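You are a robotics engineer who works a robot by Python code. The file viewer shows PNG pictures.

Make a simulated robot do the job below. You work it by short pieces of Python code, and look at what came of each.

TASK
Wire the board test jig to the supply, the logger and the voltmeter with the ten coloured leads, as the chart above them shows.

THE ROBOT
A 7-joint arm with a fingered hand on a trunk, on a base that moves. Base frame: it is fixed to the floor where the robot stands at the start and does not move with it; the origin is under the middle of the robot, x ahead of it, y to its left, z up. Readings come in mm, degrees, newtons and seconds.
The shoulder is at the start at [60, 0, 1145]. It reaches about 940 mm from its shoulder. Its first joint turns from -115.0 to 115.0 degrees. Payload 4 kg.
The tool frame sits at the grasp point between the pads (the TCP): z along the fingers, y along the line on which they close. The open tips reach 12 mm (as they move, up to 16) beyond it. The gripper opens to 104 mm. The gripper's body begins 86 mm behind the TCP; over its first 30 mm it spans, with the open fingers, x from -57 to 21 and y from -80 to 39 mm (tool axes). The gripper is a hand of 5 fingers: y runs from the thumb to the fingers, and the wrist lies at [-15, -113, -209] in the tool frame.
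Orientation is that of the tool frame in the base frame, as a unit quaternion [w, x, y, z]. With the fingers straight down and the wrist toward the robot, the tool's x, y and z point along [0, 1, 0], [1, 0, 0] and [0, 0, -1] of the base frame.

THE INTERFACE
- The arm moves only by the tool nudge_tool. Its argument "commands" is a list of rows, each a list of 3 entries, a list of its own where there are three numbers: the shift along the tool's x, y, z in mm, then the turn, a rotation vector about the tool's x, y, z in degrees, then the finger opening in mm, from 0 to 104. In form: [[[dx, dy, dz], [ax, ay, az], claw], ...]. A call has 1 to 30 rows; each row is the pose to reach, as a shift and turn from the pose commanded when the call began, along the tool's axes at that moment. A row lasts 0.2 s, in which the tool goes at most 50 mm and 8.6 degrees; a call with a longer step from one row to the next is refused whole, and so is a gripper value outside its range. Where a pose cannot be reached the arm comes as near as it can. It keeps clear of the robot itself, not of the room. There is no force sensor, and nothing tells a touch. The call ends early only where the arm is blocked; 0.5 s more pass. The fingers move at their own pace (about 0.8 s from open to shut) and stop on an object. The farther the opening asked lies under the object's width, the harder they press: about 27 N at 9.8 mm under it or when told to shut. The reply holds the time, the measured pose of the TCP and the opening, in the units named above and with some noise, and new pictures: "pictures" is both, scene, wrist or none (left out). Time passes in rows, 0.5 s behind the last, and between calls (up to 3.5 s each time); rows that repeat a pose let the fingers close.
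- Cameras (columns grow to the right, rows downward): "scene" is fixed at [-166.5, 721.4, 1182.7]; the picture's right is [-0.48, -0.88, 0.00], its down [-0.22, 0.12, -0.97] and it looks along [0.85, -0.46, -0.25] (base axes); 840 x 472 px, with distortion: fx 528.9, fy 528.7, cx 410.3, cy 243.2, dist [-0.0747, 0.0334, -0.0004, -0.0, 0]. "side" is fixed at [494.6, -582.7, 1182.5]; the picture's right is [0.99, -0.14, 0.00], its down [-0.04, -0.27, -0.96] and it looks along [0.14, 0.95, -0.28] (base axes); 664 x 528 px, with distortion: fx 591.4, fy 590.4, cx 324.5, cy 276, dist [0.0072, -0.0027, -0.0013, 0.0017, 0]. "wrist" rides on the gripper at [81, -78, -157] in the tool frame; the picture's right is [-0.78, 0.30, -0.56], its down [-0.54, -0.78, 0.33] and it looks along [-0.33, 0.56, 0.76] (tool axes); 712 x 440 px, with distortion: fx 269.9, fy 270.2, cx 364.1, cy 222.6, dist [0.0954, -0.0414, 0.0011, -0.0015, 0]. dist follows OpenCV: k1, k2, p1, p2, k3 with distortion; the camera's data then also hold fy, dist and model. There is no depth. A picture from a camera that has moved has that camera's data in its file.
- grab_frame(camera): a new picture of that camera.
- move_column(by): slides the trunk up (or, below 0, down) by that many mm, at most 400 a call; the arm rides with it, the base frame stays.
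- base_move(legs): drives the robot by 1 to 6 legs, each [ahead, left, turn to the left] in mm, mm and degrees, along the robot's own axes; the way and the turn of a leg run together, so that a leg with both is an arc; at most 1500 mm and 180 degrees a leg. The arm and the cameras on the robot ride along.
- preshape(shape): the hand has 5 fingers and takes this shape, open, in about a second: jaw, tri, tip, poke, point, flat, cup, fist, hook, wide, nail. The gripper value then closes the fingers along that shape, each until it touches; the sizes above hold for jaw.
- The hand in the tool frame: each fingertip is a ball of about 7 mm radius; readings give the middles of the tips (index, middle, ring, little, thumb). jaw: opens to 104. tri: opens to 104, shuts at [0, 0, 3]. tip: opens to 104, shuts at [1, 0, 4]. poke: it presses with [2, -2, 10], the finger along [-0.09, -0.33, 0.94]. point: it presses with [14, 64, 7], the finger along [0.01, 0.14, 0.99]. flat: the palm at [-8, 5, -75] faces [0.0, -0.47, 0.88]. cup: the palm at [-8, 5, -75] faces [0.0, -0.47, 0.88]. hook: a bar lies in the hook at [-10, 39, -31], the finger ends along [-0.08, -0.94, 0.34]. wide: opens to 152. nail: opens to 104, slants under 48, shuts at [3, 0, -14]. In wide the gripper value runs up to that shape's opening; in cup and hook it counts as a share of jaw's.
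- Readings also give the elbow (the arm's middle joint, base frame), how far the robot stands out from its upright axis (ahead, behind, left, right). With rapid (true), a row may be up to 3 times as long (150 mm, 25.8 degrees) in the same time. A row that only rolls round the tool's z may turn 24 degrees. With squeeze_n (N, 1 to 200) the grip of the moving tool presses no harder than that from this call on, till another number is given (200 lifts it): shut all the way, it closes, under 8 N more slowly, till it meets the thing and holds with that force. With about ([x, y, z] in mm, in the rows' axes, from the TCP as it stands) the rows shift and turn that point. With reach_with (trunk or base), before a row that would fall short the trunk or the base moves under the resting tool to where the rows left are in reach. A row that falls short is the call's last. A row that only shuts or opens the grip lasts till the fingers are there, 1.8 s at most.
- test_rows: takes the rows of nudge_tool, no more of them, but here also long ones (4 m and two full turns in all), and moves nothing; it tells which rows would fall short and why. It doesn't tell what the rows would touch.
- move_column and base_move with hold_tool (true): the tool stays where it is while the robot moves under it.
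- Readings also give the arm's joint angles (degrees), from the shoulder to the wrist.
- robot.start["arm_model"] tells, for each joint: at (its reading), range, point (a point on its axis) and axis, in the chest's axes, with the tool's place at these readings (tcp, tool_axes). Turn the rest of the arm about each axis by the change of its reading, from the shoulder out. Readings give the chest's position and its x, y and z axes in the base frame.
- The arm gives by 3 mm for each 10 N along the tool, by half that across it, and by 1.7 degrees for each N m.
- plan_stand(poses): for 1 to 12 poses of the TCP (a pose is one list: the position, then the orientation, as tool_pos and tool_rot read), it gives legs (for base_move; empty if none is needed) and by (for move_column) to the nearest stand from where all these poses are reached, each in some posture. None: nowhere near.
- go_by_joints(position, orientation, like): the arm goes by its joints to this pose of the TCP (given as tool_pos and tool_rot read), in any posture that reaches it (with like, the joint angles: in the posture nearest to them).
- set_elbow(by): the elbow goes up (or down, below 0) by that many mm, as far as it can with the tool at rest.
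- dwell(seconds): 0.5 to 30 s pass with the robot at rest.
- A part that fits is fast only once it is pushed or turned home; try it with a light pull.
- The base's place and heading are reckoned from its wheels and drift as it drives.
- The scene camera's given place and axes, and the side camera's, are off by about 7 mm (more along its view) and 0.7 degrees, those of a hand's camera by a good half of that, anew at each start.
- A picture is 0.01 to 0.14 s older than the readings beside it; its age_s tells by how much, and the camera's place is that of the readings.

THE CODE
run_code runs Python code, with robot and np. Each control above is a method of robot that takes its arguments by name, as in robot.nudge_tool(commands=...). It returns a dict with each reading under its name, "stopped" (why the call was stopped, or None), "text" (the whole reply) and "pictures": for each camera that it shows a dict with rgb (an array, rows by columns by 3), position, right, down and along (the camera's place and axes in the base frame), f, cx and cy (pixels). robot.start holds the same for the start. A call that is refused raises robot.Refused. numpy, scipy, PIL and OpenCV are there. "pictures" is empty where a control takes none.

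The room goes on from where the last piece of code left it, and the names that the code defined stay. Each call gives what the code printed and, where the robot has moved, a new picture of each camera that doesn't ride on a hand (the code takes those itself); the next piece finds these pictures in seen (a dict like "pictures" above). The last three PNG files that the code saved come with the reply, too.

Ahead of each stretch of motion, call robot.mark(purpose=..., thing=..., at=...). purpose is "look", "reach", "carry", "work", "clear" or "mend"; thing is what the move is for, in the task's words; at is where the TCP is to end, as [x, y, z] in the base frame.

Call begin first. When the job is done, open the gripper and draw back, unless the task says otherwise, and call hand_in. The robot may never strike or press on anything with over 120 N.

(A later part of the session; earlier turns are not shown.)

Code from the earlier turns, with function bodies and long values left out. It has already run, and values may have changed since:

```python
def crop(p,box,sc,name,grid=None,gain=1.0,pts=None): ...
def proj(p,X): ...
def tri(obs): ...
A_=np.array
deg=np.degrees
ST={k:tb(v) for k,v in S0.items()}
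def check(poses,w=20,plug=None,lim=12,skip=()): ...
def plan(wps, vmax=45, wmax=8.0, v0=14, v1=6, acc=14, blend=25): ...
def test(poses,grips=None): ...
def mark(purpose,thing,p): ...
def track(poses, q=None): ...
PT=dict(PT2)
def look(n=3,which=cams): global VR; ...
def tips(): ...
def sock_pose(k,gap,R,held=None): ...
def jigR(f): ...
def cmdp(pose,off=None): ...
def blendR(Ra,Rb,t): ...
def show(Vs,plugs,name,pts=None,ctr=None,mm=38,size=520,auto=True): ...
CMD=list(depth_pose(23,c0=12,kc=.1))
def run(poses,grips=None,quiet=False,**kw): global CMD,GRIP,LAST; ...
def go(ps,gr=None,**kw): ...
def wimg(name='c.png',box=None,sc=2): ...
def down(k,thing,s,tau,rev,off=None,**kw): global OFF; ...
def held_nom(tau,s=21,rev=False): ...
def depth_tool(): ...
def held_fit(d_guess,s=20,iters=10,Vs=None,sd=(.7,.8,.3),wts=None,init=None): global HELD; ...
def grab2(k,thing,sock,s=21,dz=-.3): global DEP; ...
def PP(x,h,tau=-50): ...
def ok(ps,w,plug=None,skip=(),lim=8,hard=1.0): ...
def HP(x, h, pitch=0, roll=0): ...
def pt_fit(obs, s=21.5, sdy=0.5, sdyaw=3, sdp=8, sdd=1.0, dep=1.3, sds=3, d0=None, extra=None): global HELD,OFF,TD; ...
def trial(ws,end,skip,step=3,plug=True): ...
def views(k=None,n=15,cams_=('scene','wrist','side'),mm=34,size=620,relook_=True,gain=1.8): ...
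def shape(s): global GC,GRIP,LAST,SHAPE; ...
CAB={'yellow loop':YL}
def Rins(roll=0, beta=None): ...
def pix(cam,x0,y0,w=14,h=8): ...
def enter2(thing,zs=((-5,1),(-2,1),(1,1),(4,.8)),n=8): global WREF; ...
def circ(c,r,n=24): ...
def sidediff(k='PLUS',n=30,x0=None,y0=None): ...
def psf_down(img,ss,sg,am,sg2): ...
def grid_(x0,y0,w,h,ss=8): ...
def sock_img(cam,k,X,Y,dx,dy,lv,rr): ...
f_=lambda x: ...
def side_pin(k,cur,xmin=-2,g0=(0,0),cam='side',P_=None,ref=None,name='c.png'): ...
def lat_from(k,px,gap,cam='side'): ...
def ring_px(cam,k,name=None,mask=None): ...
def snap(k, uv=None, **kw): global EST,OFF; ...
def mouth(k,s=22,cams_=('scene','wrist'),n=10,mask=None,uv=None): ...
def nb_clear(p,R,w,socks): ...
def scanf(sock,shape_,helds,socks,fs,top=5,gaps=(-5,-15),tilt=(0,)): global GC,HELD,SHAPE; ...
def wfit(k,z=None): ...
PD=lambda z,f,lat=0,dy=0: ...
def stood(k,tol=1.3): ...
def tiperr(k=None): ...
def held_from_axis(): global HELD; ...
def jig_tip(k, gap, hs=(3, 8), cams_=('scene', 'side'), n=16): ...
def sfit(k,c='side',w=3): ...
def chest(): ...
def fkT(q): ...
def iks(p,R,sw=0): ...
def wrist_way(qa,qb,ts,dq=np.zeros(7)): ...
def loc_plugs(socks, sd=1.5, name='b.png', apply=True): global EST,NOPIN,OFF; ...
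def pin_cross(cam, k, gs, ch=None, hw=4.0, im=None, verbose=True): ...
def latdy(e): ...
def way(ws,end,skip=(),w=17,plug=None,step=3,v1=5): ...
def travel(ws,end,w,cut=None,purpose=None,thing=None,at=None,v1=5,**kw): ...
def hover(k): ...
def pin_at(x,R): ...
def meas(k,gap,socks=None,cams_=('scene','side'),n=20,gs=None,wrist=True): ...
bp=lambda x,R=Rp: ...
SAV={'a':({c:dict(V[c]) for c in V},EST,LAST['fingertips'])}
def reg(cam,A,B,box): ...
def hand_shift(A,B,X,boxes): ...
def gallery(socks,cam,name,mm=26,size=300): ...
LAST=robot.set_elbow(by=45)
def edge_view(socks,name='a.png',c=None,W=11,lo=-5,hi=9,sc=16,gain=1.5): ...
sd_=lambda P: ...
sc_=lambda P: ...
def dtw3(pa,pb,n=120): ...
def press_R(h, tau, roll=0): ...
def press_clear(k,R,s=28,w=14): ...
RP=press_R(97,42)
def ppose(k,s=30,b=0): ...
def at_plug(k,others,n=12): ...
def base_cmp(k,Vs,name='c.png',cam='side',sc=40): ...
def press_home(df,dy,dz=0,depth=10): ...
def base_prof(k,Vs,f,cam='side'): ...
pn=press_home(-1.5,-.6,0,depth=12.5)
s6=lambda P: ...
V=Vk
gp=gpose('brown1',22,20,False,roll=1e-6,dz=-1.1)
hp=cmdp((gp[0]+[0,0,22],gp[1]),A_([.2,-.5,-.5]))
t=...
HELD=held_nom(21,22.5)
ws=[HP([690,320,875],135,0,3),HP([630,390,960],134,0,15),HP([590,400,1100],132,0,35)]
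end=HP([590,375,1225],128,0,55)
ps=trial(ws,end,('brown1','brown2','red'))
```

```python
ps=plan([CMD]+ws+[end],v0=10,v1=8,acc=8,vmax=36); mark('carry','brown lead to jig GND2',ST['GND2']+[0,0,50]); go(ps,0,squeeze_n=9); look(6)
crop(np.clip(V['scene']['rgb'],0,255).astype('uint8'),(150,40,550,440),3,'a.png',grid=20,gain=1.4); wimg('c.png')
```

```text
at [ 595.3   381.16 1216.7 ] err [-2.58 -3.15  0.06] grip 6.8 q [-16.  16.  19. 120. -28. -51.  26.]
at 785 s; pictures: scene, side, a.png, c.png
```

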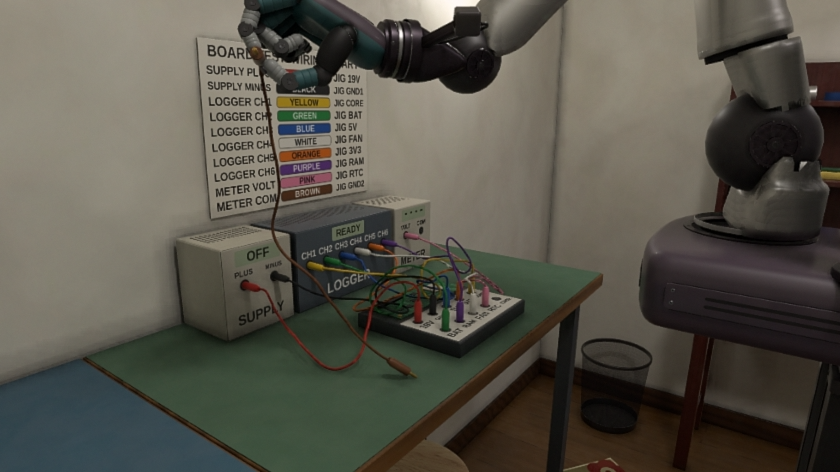

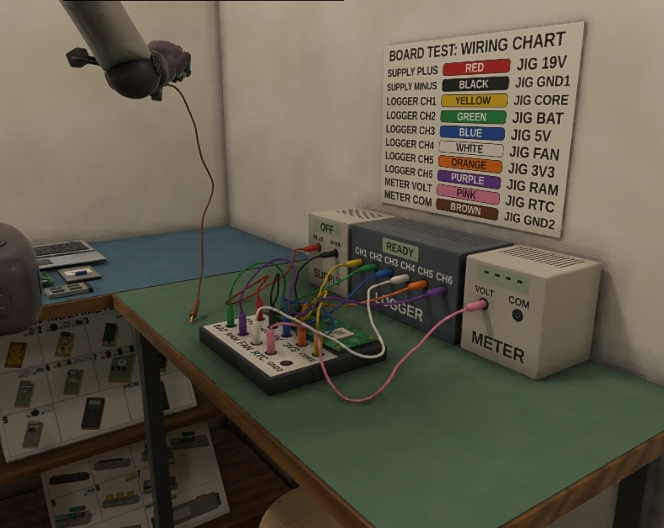

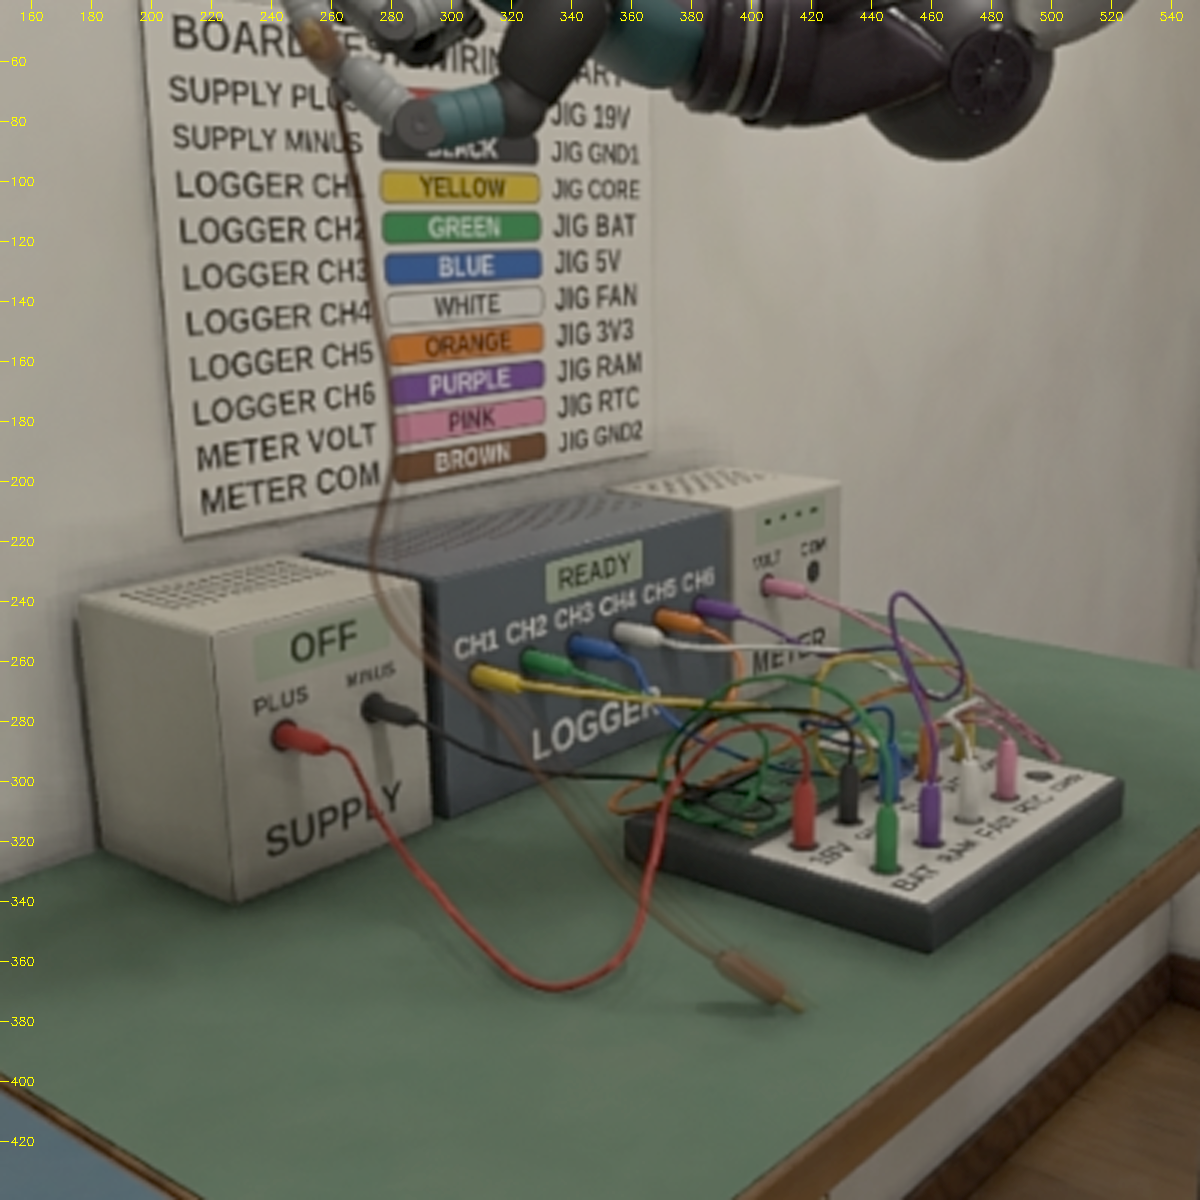

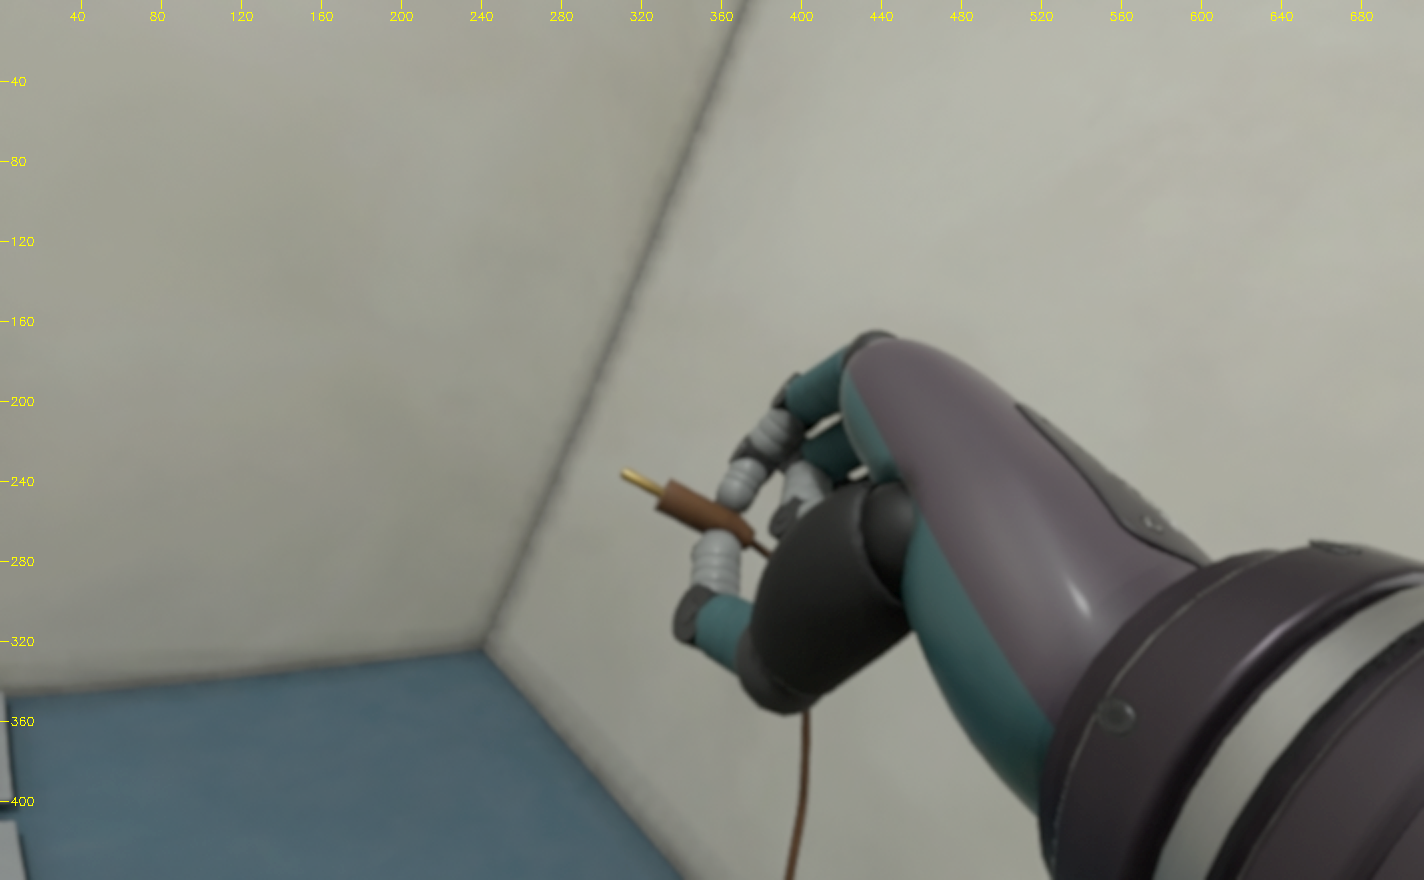

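```python
PT.pop('brown2',None)
ws=[HP([575,285,1270],115,0,68),HP([580,245,1360],103,0,80),HP([630,190,1465],95,0,85),HP([700,-20,1490],90,0,85),HP([728,-235,1480],90,0,85),HP([730,-283,1420],90,0,85)]
end=HP([730,-285,1345],90,0,85)
ps=plan([CMD]+ws+[end],v0=10,v1=5,acc=7,vmax=40,blend=35); print(len(ps),test(ps[:30])[:200]); Q=track(ps); print(Q[::3].round()); print(np.abs(np.diff(Q,axis=0)).max(0).round())
```

```text
28 every row is in reach
fingertips at the last pose, as now bent (base frame): [[782.0, 63.0, 1354.0], [760.0, 25.0, 1344.0], [767.0, 7.0, 1341.0], [772.0, -5.0, 1340.0], [779.0, 61.0, 1331.0]]
[[-13.  16.  21. 121. -27. -52.  24.]
 [-11.   9.  20. 130. -18. -62.  18.]
 [-29.  -3.  -0. 131.  -5. -65.   9.]
 [-21.  -7.  -0. 121.  -6. -55.   9.]
 [ -1.  -6.   0. 115. -22. -56.  27.]
 [ 16.   1.   0. 106. -36. -61.  43.]
 [ 31.  11.  -0.  96. -45. -70.  55.]
 [ 42.  25.  -0.  81. -50. -77.  63.]
 [ 45.  34.   0.  82. -50. -85.  57.]
 [ 45.  37.  -0.  83. -50. -88.  54.]]
[33.  5. 34.  6.  6.  5.  7.]
at 785 s; pictures: scene, side
```

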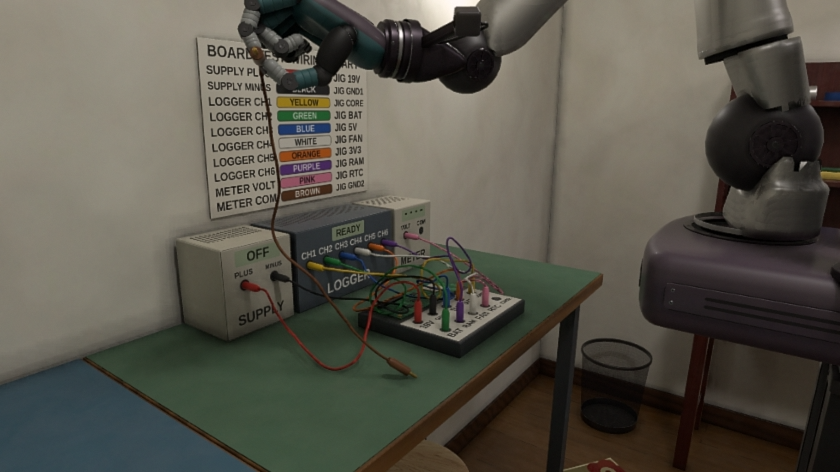

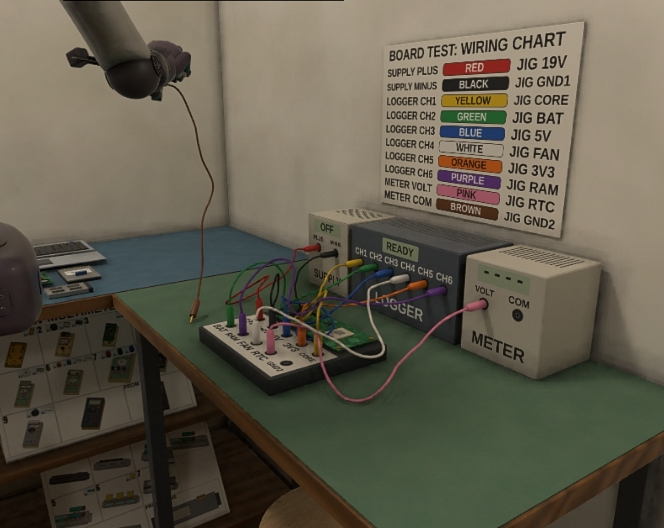

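```python
ws=[HP([590,285,1275],115,0,68),HP([610,255,1370],103,0,80),HP([672,215,1470],95,0,85),HP([725,-20,1495],90,0,85),HP([730,-235,1480],90,0,85),HP([730,-283,1420],90,0,85)]
ps=plan([CMD]+ws+[end],v0=10,v1=5,acc=7,vmax=40,blend=35); t=test(ps[:30]); print(len(ps),t[:50]); Q=track(ps); print(Q[::4].round())
if t.startswith('every') and len(ps)<=30:
    go(ps,0,squeeze_n=9); look(1)
    crop(np.clip(V['side']['rgb'],0,255).astype('uint8'),(264,0,664,480),2,'a.png',grid=20,gain=1.3); wimg('c.png')
```

```text
28 every row is in reach
fingertips at the last pose,
[[-13.  16.  21. 120. -27. -52.  24.]
 [ -2.   6.  26. 129. -15. -64.  15.]
 [ 63.  -5.  84. 117.  -5. -58.  14.]
 [ 75.  -2.  77. 109. -20. -55.  28.]
 [ 80.  16.  71. 100. -43. -53.  34.]
 [ 79.  31.  60.  85. -66. -56.  50.]
 [ 78.  45.  53.  82. -75. -64.  46.]]
at [ 741.56 -282.78 1342.3 ] err [-2.96 -0.27 -1.43] grip 7.2 q [ 33.  38. -18.  84. -41. -94.  59.]
at 794 s; pictures: scene, side, a.png, c.png
```

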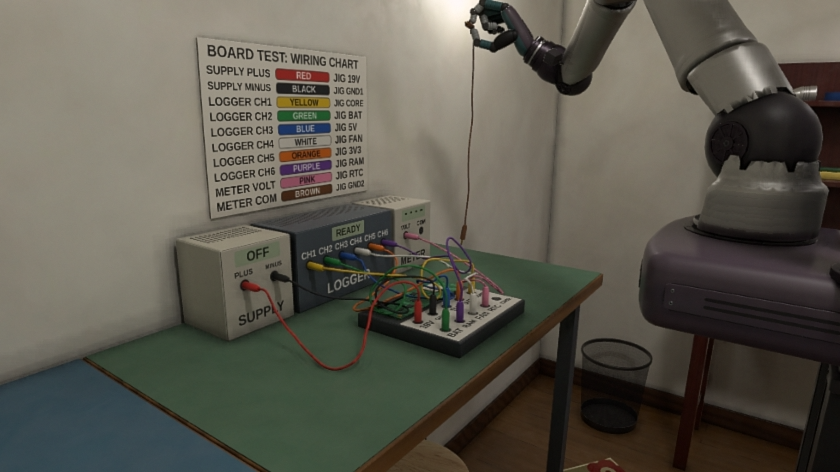

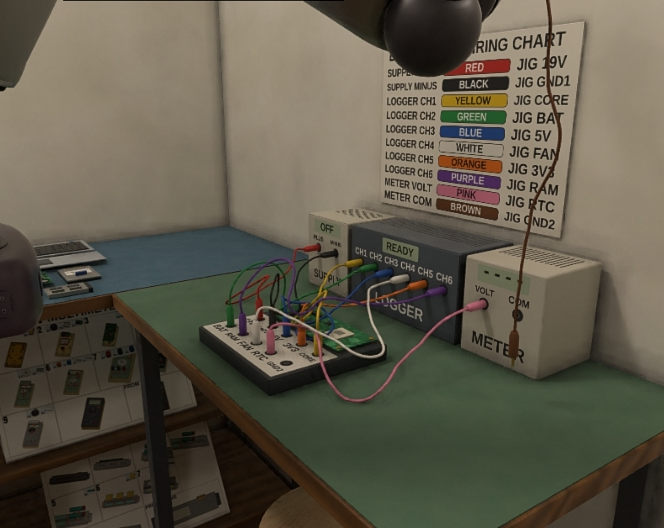

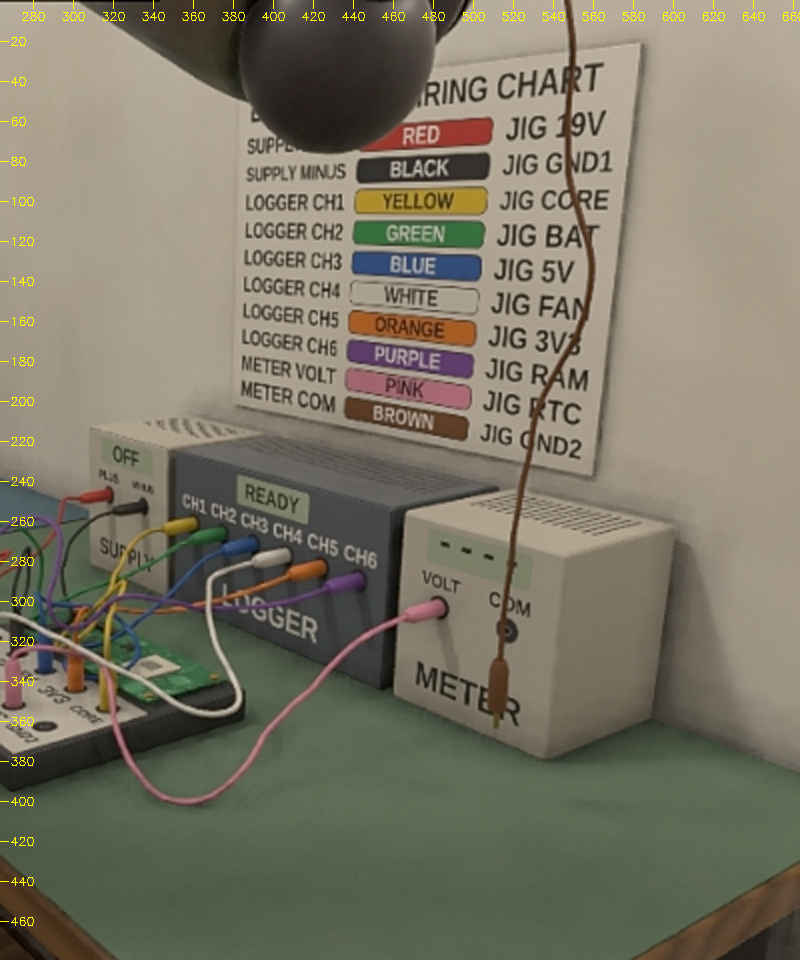

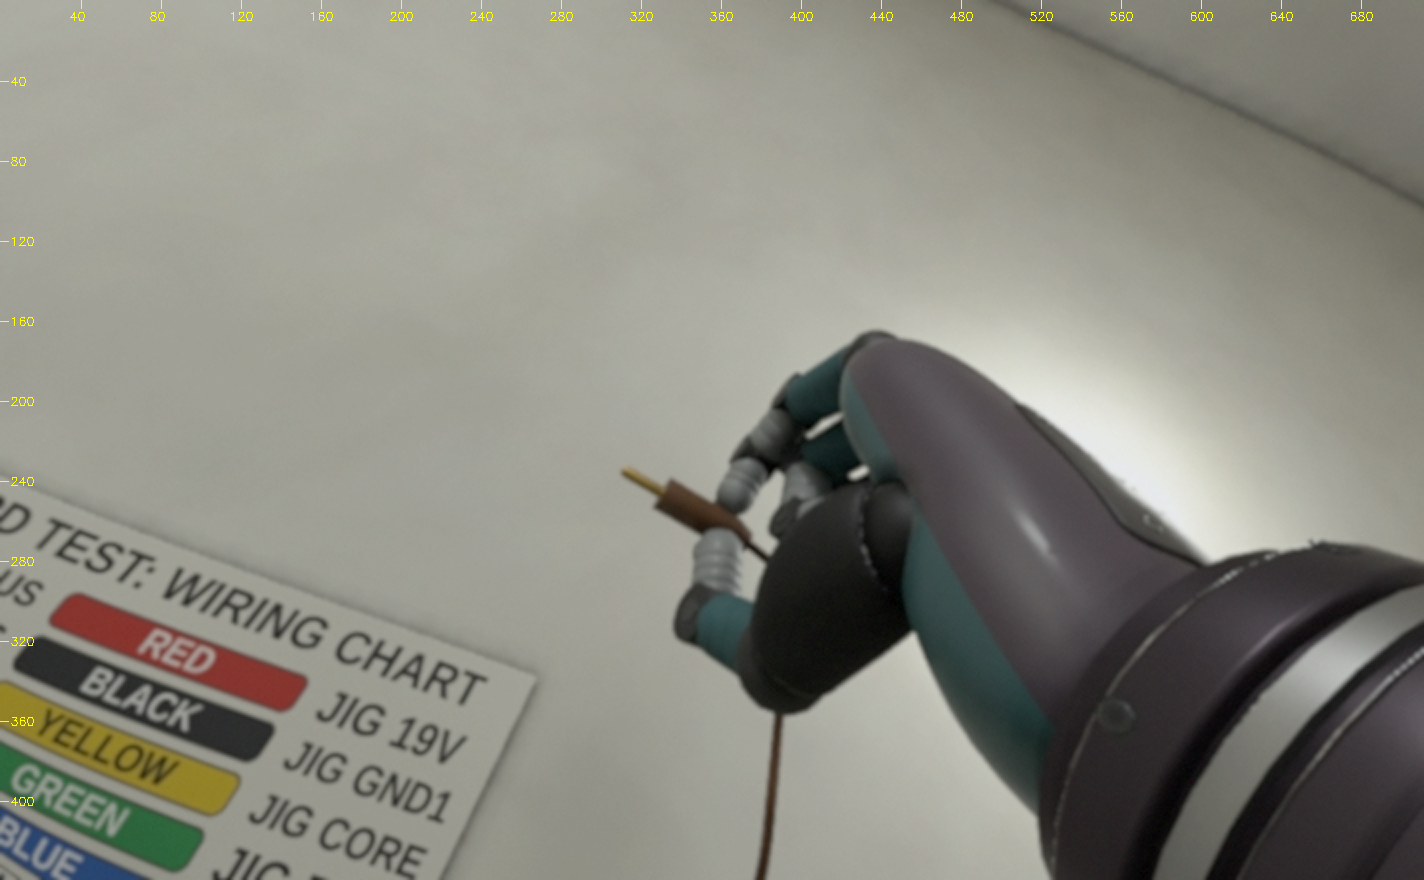

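```python
look(8); print(tri([(V['scene'],A_([462.7,245.])),(V['side'],A_([512,363.]))]))
crop(np.clip(V['scene']['rgb'],0,255).astype('uint8'),(430,200,500,270),8,'a.png',grid=10,gain=1.5)
crop(np.clip(V['side']['rgb'],0,255).astype('uint8'),(250,290,420,420),6,'b.png',grid=10,gain=1.4)
crop(np.clip(V['wrist']['rgb'],0,255).astype('uint8'),(295,210,405,300),8,'c.png',grid=10,gain=1.5,pts=proj(V['wrist'],A_([EST[0]+EST[1]@(HELD[0]-HELD[1]*x) for x in (0,15,50)])))
scanf('GND2','nail',[(21,24,False)],['RTC','CORE','3V3'],(0,10,15,20,25,30,40),top=7)
```

```text
(array([ 756.95, -318.83,  871.98]), [array([-0.4, -1. ]), array([-0.8,  1.9])])
nail (21, 24, False) f 30 score 13.5 margin 40 [ 54.  65.  10. 102.  55.  73. 120.] [('RTC', (13.5, 'index')), ('table', (15.4, 'cam')), ('jig', (16.8, 'index')), ('RTCcord', (17.8, 'index'))]
nail (21, 24, False) f 25 score 11.3 margin 40 [ 55.  64.  10. 105.  60.  70. 117.] [('RTC', (11.3, 'index')), ('RTCcord', (15.5, 'index')), ('pink', (16.6, 'index')), ('jig', (16.8, 'index'))]
nail (21, 24, False) f 40 score 9.7 margin 39 [ 59.  68.  20.  95.  39.  73. 129.] [('table', (9.7, 'cam')), ('jig', (16.8, 'index')), ('RTC', (18.2, 'index')), ('RTCcord', (22.5, 'index'))]
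nail (21, 24, False) f 20 score 9.1 margin 40 [ 56.  64.  10. 109.  65.  68. 114.] [('RTC', (9.1, 'index')), ('RTCcord', (13.4, 'index')), ('pink', (14.4, 'index')), ('jig', (16.8, 'index'))]
nail (21, 24, False) f 15 score 7.1 margin 40 [ 47.  63.   0. 112.  77.  74. 109.] [('RTC', (7.1, 'index')), ('RTCcord', (11.0, 'mid')), ('pink', (12.4, 'index')), ('jig', (16.8, 'index'))]
nail (21, 24, False) f 10 score 5.4 margin 37 [ 47.  63.  -0. 115.  83.  74. 106.] [('RTC', (5.4, 'index')), ('RTCcord', (7.9, 'mid')), ('pink', (9.3, 'mid')), ('jig', (16.8, 'index'))]
nail (21, 24, False) f 0 score 0.9 margin 31 [ 47.  63.  -0. 121.  95.  74. 100.] [('RTC', (0.9, 'index')), ('RTCcord', (2.1, 'mid')), ('pink', (3.3, 'mid')), ('jig', (16.8, 'index'))]
at 794 s; pictures: a.png, b.png, c.png
```

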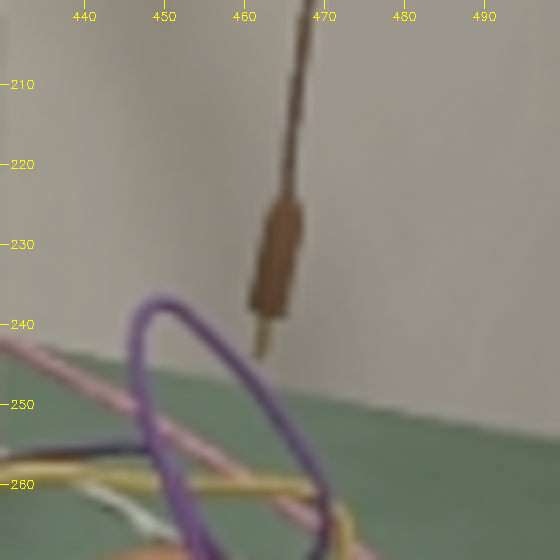

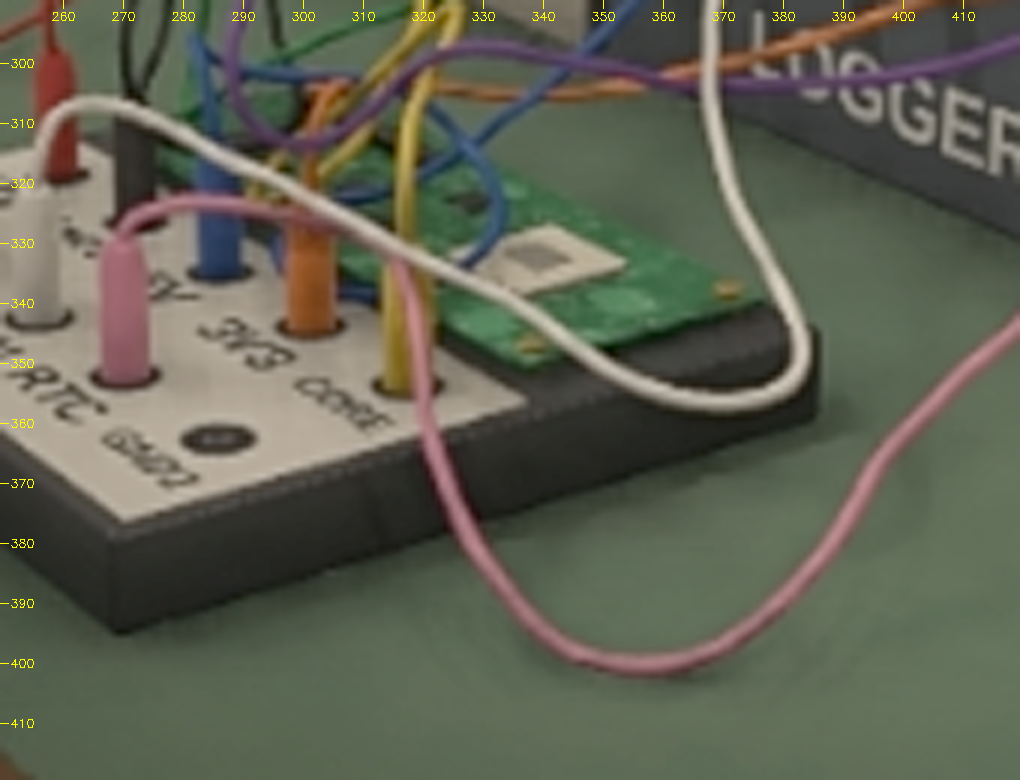

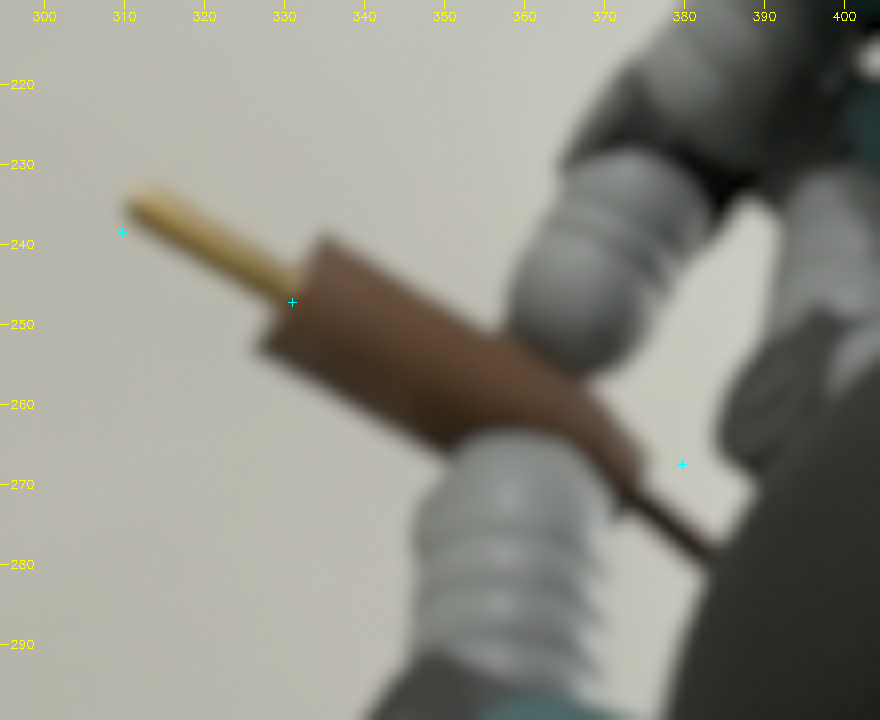

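```python
look(25); print(A_(LAST['fingertips'])[[0,4]],LAST['grip_width'])
for dep in (1.5,4):
    DEP=dep; T,d=held_fit(EST[1]@held_nom(18,24)[1],s=24,sd=(1,4,.3),iters=14,Vs={'wrist':V['wrist']}); print(depth_tool())
show({c:V[c] for c in ('scene','wrist')},[(T,d)],'a.png',tips(),mm=42,size=640)
```

```text
[[  3.3  10.4 -14.3]
 [  2.6 -12.4 -15.6]] 7.2
dir [0.06 0.98 0.17] pitch 23.2 yaw 9.8 step 2.87 [0.59 0.13 0.25 0.7  0.61] s [24.3  29.33] past axis [-16.63 -15.88] y [ -1.75 -24.55]
15.896629773876425
dir [-0.15  0.98  0.09] pitch 11.9 yaw 4.2 step 0.09 [0.52 0.06 0.22 0.07 0.1 ] s [20.71 23.35] past axis [-16.38 -17.15] y [  2.07 -20.73]
16.330430204955892
at 794 s; pictures: a.png
```

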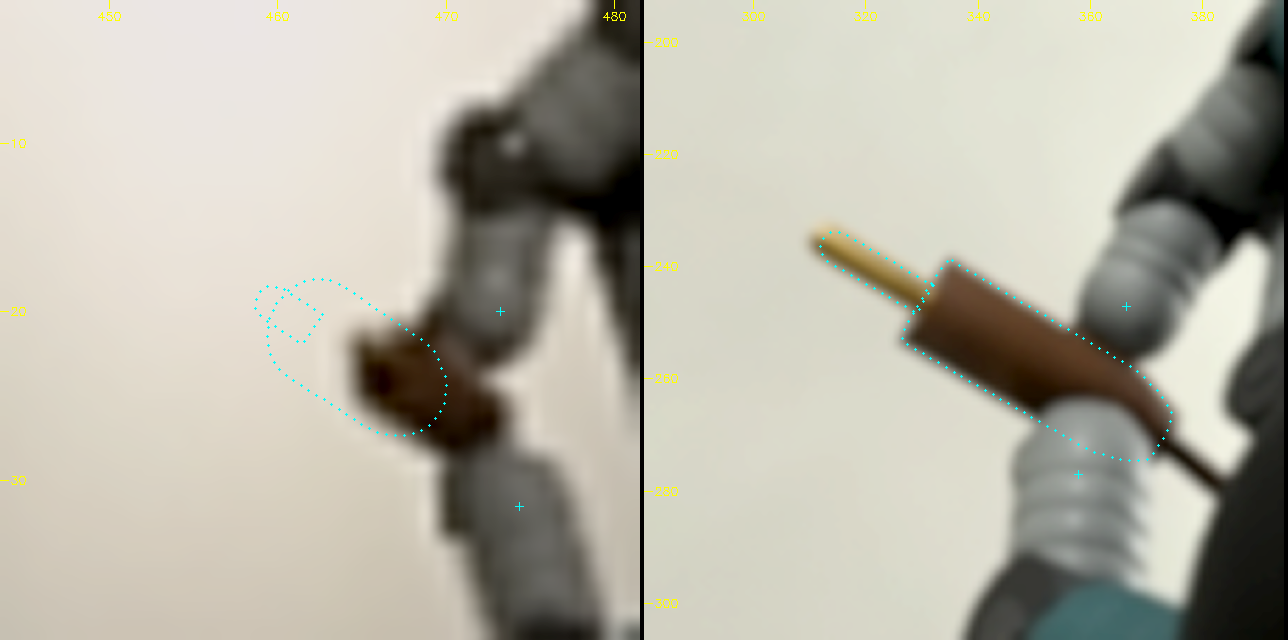

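```python
HELD=held_nom(10,24)
crop(np.clip(V['scene']['rgb'],0,255).astype('uint8'),(456,8,486,44),24,'a.png',grid=5,gain=1.6,pts=proj(V['scene'],tips()))
pix('scene',462,19,12,10)
obs=[('wrist',0,A_([310.3,233.8]),.4),('wrist',15,A_([330.7,245.7]),.5),('wrist',50,A_([373.3,270.3]),.7)]
T,d=pt_fit(obs,s=24,sdyaw=8,sdp=20,sdd=1.5,dep=2,d0=EST[1]@held_nom(12,24)[1]); print(HELD,deg(np.arcsin(HELD[1][1:])),proj(V['scene'],A_([T,T-15*d,T-50*d])))
```

```text
[462 463 464 465 466 467 468 469 470 471 472 473]
19 [27 27 28 28 28 27 25 20 15 12 10  9] [237 236 236 236 235 237 237 160  81  81  93 104]
20 [27 28 29 30 30 28 25 20 15 12 10 10] [235 235 236 233 230 215 200  81  52  72  87  91]
21 [29 29 30 32 33 31 28 24 18 14 11 11] [234 235 215 173 174 123  97  40  49  54  66  75]
22 [28 29 30 33 34 34 32 28 24 19 15 14] [232 232 179  82  91  63  40  42  65  60  45  46]
23 [29 27 27 29 33 35 35 32 29 25 21 19] [231 234 186  59  35  43  42  41  56  69  51  71]
24 [29 28 26 26 29 33 33 33 32 29 26 24] [229 231 188  60  19  27  38  40  42  53  88 168]
25 [29 28 25 24 27 29 30 30 30 29 27 26] [227 229 201  85  31  32  39  37  36  40  47  89]
26 [29 29 27 26 26 26 26 25 24 24 24 23] [224 225 221 163  88  42  29  29  32  34  31  46]
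27 [30 30 29 28 27 25 23 21 20 19 18 18] [222 222 224 219 181 119  60  27  26  27  24  45]
28 [31 31 30 30 29 27 24 20 17 14 12 12] [220 219 219 221 221 210 154  83  33  28  44  70]
x [  2.06  -0.02  24.16 -11.07  -1.75] sd [0.93 0.43 0.37 2.3  1.38] res [ 0.08  0.16 -0.14 -0.29  0.07  0.11] tip sd [2.18 0.37 0.93]
(array([ 41.61,  -2.49, -11.85]), array([ 1.  , -0.03,  0.02])) [-1.71  0.93] [[469.47  23.14]
 [470.71  24.3 ]
 [473.46  26.91]]
at 794 s; pictures: a.png
```

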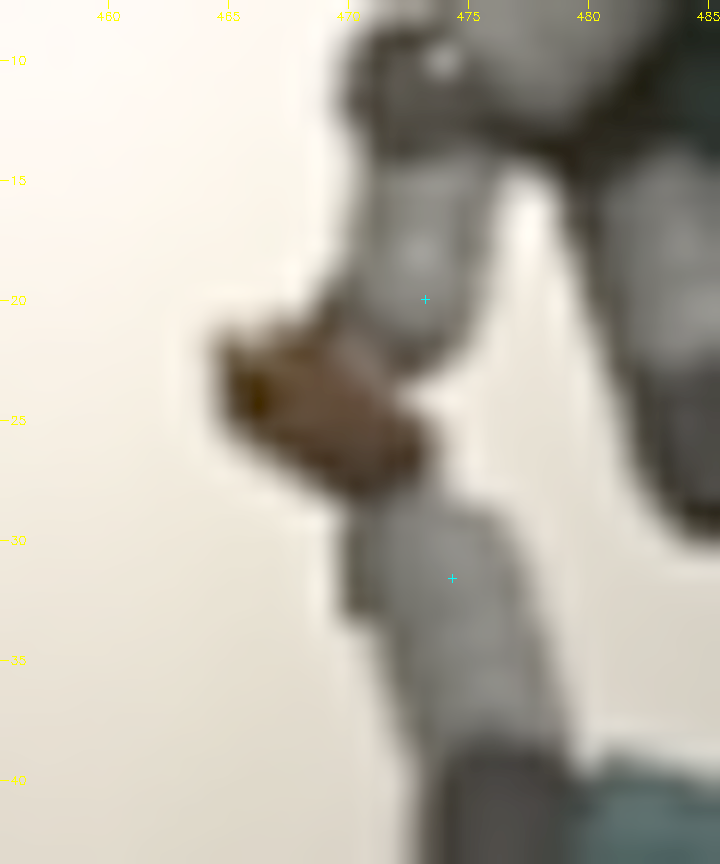

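```python
obs2=obs+[('scene',0,A_([465.4+.3,22.3]),.6),('scene',15,A_([466.9+.3,23.8]),.5),('scene',50,A_([471.5+.3,26.]),1.)]
T,d=pt_fit(obs2,s=24,sdy=1.2,sdyaw=8,sdp=20,sdd=3,dep=4,d0=EST[1]@held_nom(12,24)[1]); print(HELD,deg(np.arcsin(HELD[1][1:])))
CAB['pink']=A_([[561,-60,881],[566,-61,889],[585,-64,888],[603,-75,882],[603,-100,878],[598,-130,865],[592,-165,845],[595,-200,826],[625,-228,824],[680,-222,845],[740,-212,880],[800,-203,904]],float)
CAB['white']=A_([[561,-17,881],[563,-17,895],[572,-25,905],[590,-50,898],[602,-80,888],[612,-115,880],[625,-150,866],[650,-178,860],[680,-160,868],[700,-105,900],[746,-51,907],[779,-38,905]],float)
for f in (15,20,25,30):
    R=jigR(f); o=[sock_pose('GND2',g,R) for g in (13,-5,-17)]; print(f,check(o,9,None,20),nb_clear(*o[2],9,['RTC','CORE']),(o[2][0]+R@[81,-78,-157]).round(),iks(*o[2],-15)[1].round())
```

```text
x [ 5.88  1.76 23.34 -5.55  1.22] sd [0.78 0.46 0.21 1.57 0.93] res [ 0.24  0.69 -0.93 -0.33  0.04  0.5   0.18 -0.93  1.23 -1.13  0.49  0.57] tip sd [0.91 0.23 0.42]
(array([39.76,  1.27, -4.44]), array([0.99, 0.02, 0.11])) [1.21 6.45]
15 {('RTC', 'index'): (11.9, 1), ('jig', 'index'): (13.5, 2), ('jig', 'thumb'): (13.8, 2), ('RTC', 'mid'): (15.6, 2), ('pink', 'index'): (16.7, 1)} {'RTC': (12.3, 'index'), 'RTCcord': (20.5, 'mid'), 'CORE': (43.8, 'thumb'), 'COREcord': (50.3, 'thumb')} [ 430. -220.  807.] [ 37.  72. -13. 109. -94. -96. -89.]
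20 {('jig', 'index'): (13.5, 2), ('jig', 'thumb'): (13.8, 2), ('RTC', 'index'): (14.4, 2), ('table', 'cam'): (17.7, 2), ('RTC', 'mid'): (18.9, 2), ('pink', 'index'): (19.1, 1)} {'RTC': (14.7, 'index'), 'RTCcord': (22.9, 'index'), 'CORE': (42.6, 'thumb'), 'COREcord': (49.1, 'thumb')} [ 441. -231.  807.] [ 37.  72. -13. 105. -98. -97. -86.]
25 {('table', 'cam'): (5.5, 2), ('jig', 'index'): (13.5, 2), ('jig', 'thumb'): (13.8, 2), ('RTC', 'index'): (16.8, 1)} {'RTC': (17.1, 'index'), 'RTCcord': (25.1, 'index'), 'CORE': (41.3, 'thumb'), 'COREcord': (47.9, 'thumb')} [ 452. -241.  807.] [  37.   73.  -13.  102. -103.  -98.  -84.]
30 {('table', 'cam'): (-7.7, 1), ('jig', 'index'): (13.5, 2), ('jig', 'thumb'): (13.8, 2), ('RTC', 'index'): (19.3, 2)} {'RTC': (19.6, 'index'), 'RTCcord': (27.3, 'index'), 'CORE': (40.1, 'thumb'), 'COREcord': (46.7, 'thumb')} [ 465. -250.  807.] [  36.   73.  -13.   99. -107.  -99.  -83.]
at 794 s; pictures: none, as the robot has not moved
```

```python
R0=CMD[1]; OFF=A_([-1,0,0.]); end=cmdp(sock_pose('GND2',14,jigR(18)))
Hs=HELD; HELD=held_nom(15,24); Rm=HP([0,0,0],84,-12,52)[1]; HELD=Hs
for mid in (Rm,blendR(R0,end[1],.4)):
    ws=[pin_at([704,-288,1298],R0),pin_at([668,-284,1235],blendR(R0,mid,.3)),pin_at([622,-258,1130],mid),pin_at([588,-205,1030],blendR(mid,end[1],.6)),pin_at([566,-135,955],blendR(mid,end[1],.93)),(end[0]+[0,-3,22],end[1])]
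    ps=plan([CMD]+ws+[end],v0=8,v1=4,acc=6,vmax=32,wmax=6); print(len(ps),ok(ps,9,HELD,('brown1',),lim=16)); Q=track(ps); print(Q[::3].round(),np.abs(np.diff(Q,axis=0)).max(0).round())
```

```text
30 {('jig', 'pin'): (14.0, 29)} reach ok
30 True
[[  32.   38.  -19.   85.  -41.  -95.   59.]
 [  35.   40.  -19.   91.  -44. -100.   53.]
 [  36.   35.  -21.  105.  -55.  -95.   43.]
 [  32.   30.  -24.  116.  -60.  -82.   35.]
 [  37.   37.  -20.  117.  -64.  -92.   13.]
 [  41.   43.  -17.  115.  -72. -100.   -7.]
 [  43.   49.  -15.  111.  -81. -105.  -27.]
 [  43.   54.  -14.  110.  -90. -105.  -48.]
 [  41.   58.  -13.  111.  -97. -100.  -69.]
 [  39.   64.  -12.  111.  -99.  -95.  -84.]] [2. 2. 2. 5. 4. 5. 8.]
24 {('jig', 'pin'): (14.0, 23)} reach ok
24 True
[[  32.   38.  -19.   85.  -41.  -95.   59.]
 [  35.   41.  -18.   90.  -44. -103.   52.]
 [  46.   47.   -8.   91.  -61. -113.   28.]
 [  57.   53.    4.   92.  -83. -112.    2.]
 [  63.   55.   11.   94. -100. -105.  -20.]
 [  63.   56.   10.   98. -109.  -98.  -41.]
 [  61.   58.   10.  108. -113.  -85.  -66.]
 [  58.   64.    9.  111. -111.  -79.  -79.]] [5. 2. 5. 3. 7. 5. 9.]
at 794 s; pictures: scene, side
```

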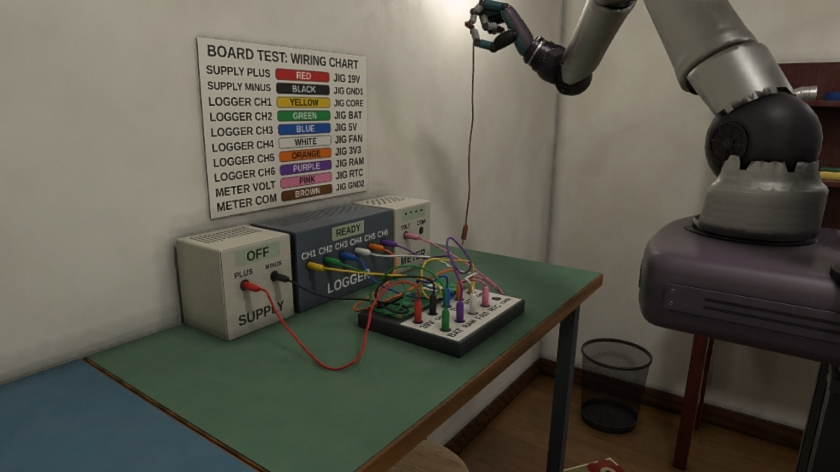

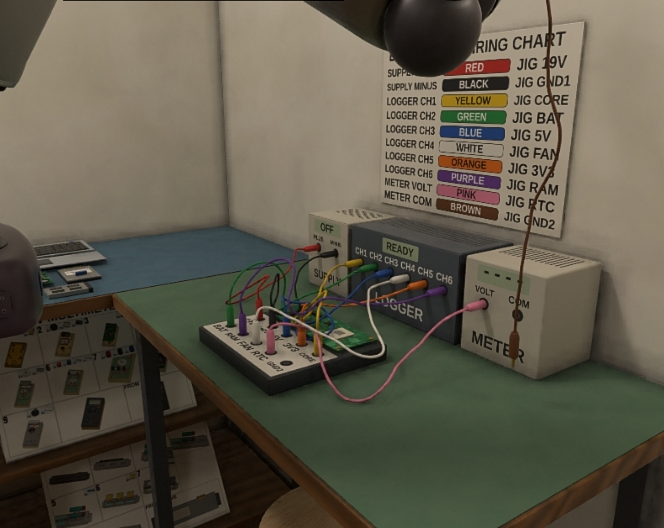

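```python
end=cmdp(sock_pose('GND2',24,jigR(18))); mid=Rm
ws=[pin_at([704,-288,1298],R0),pin_at([668,-284,1235],blendR(R0,mid,.3)),pin_at([622,-258,1130],mid),pin_at([588,-205,1035],blendR(mid,end[1],.6)),pin_at([566,-135,962],blendR(mid,end[1],.93)),(end[0]+[0,-3,18],end[1])]
ps=plan([CMD]+ws+[end],v0=8,v1=4,acc=6,vmax=32,wmax=6); print(len(ps))
if len(ps)<=30 and ok(ps,9,HELD,('brown1',),lim=16):
    go(ps,0,squeeze_n=9); look(25); print(V['wrist']['position'],A_(LAST['fingertips'])[[0,4]]); wimg('c.png')
```

```text
30
30 {} reach ok
at [ 568.   -100.66  908.6 ] err [-1.68 -0.12 -0.41] grip 6.1 q [  44.   64.   -6.  111. -102.  -90.  -84.]
[ 434.42 -229.39  851.81] [[  4.2   9.6 -13.7]
 [  2.4 -11.6 -14.5]]
at 801 s; pictures: scene, side, c.png
```

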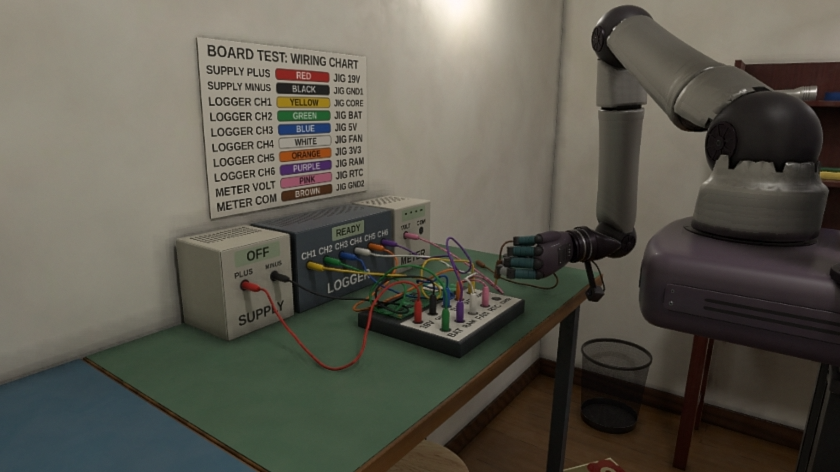

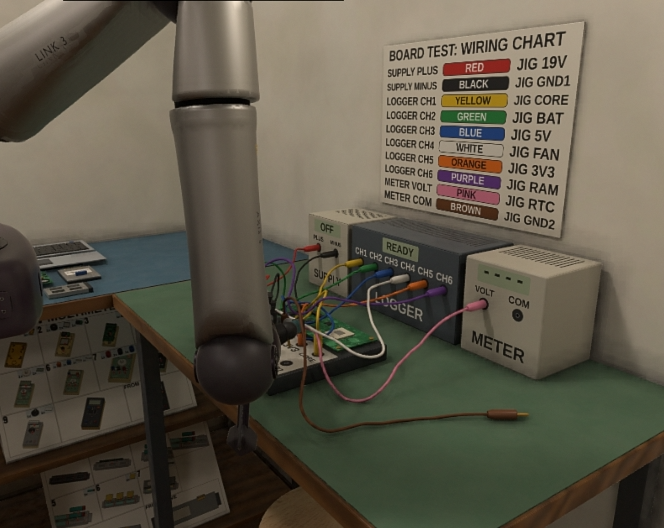

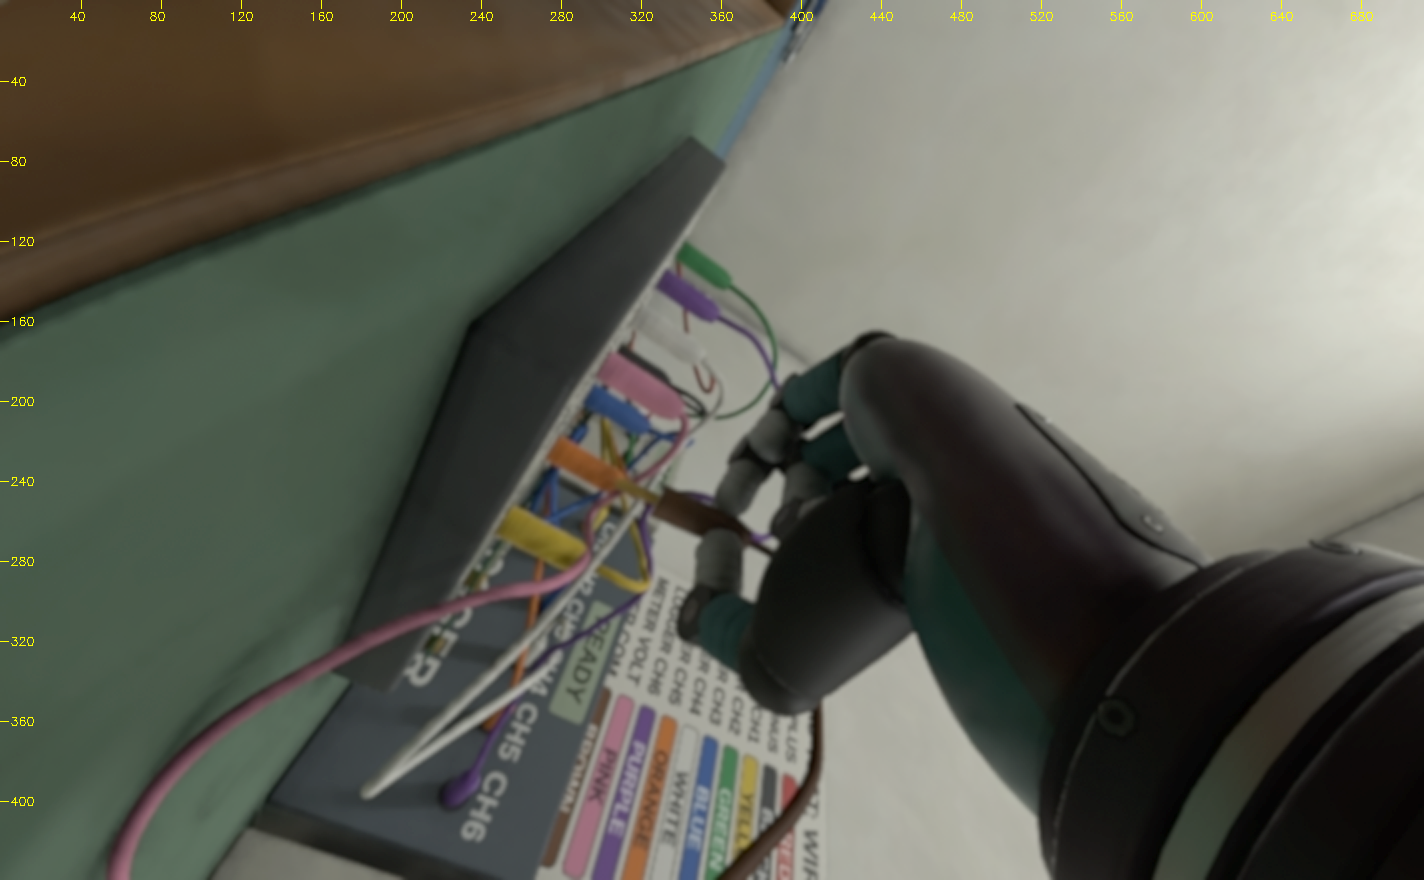

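```python
look(40); loc_plugs(['CORE','BAT','RAM','5V'],name='c.png'); SAV['edge_g2']={'wrist':dict(V['wrist'])}
edge_view(['BAT','RAM','FAN','RTC','GND1','5V','3V3','CORE'],'c.png')
views('GND2',relook_=False,cams_=('scene','wrist'),mm=42)
```

```text
CORE seen off by [ 0.94 -0.04  0.5 ]
BAT seen off by [ 1.08 -0.14  0.65]
RAM seen off by [0.4  0.27 0.58]
5V seen off by [0.56 0.24 0.4 ]
hand shift [-0.61  0.08 -0.52] res [array([ 0.09, -0.13, -0.03]), array([ 0.42, -0.18,  0.13]), array([-0.31,  0.15,  0.05]), array([-0.18,  0.16, -0.12])]
scene [[496.9, 286.1], [497.4, 278.1], [498.4, 259.2], [495.9, 298.2]]
wrist [[310.4, 234.1], [330.2, 245.5], [373.3, 270.6], [278.0, 215.3]]
at 801 s; pictures: c.png, a.png, b.png
```

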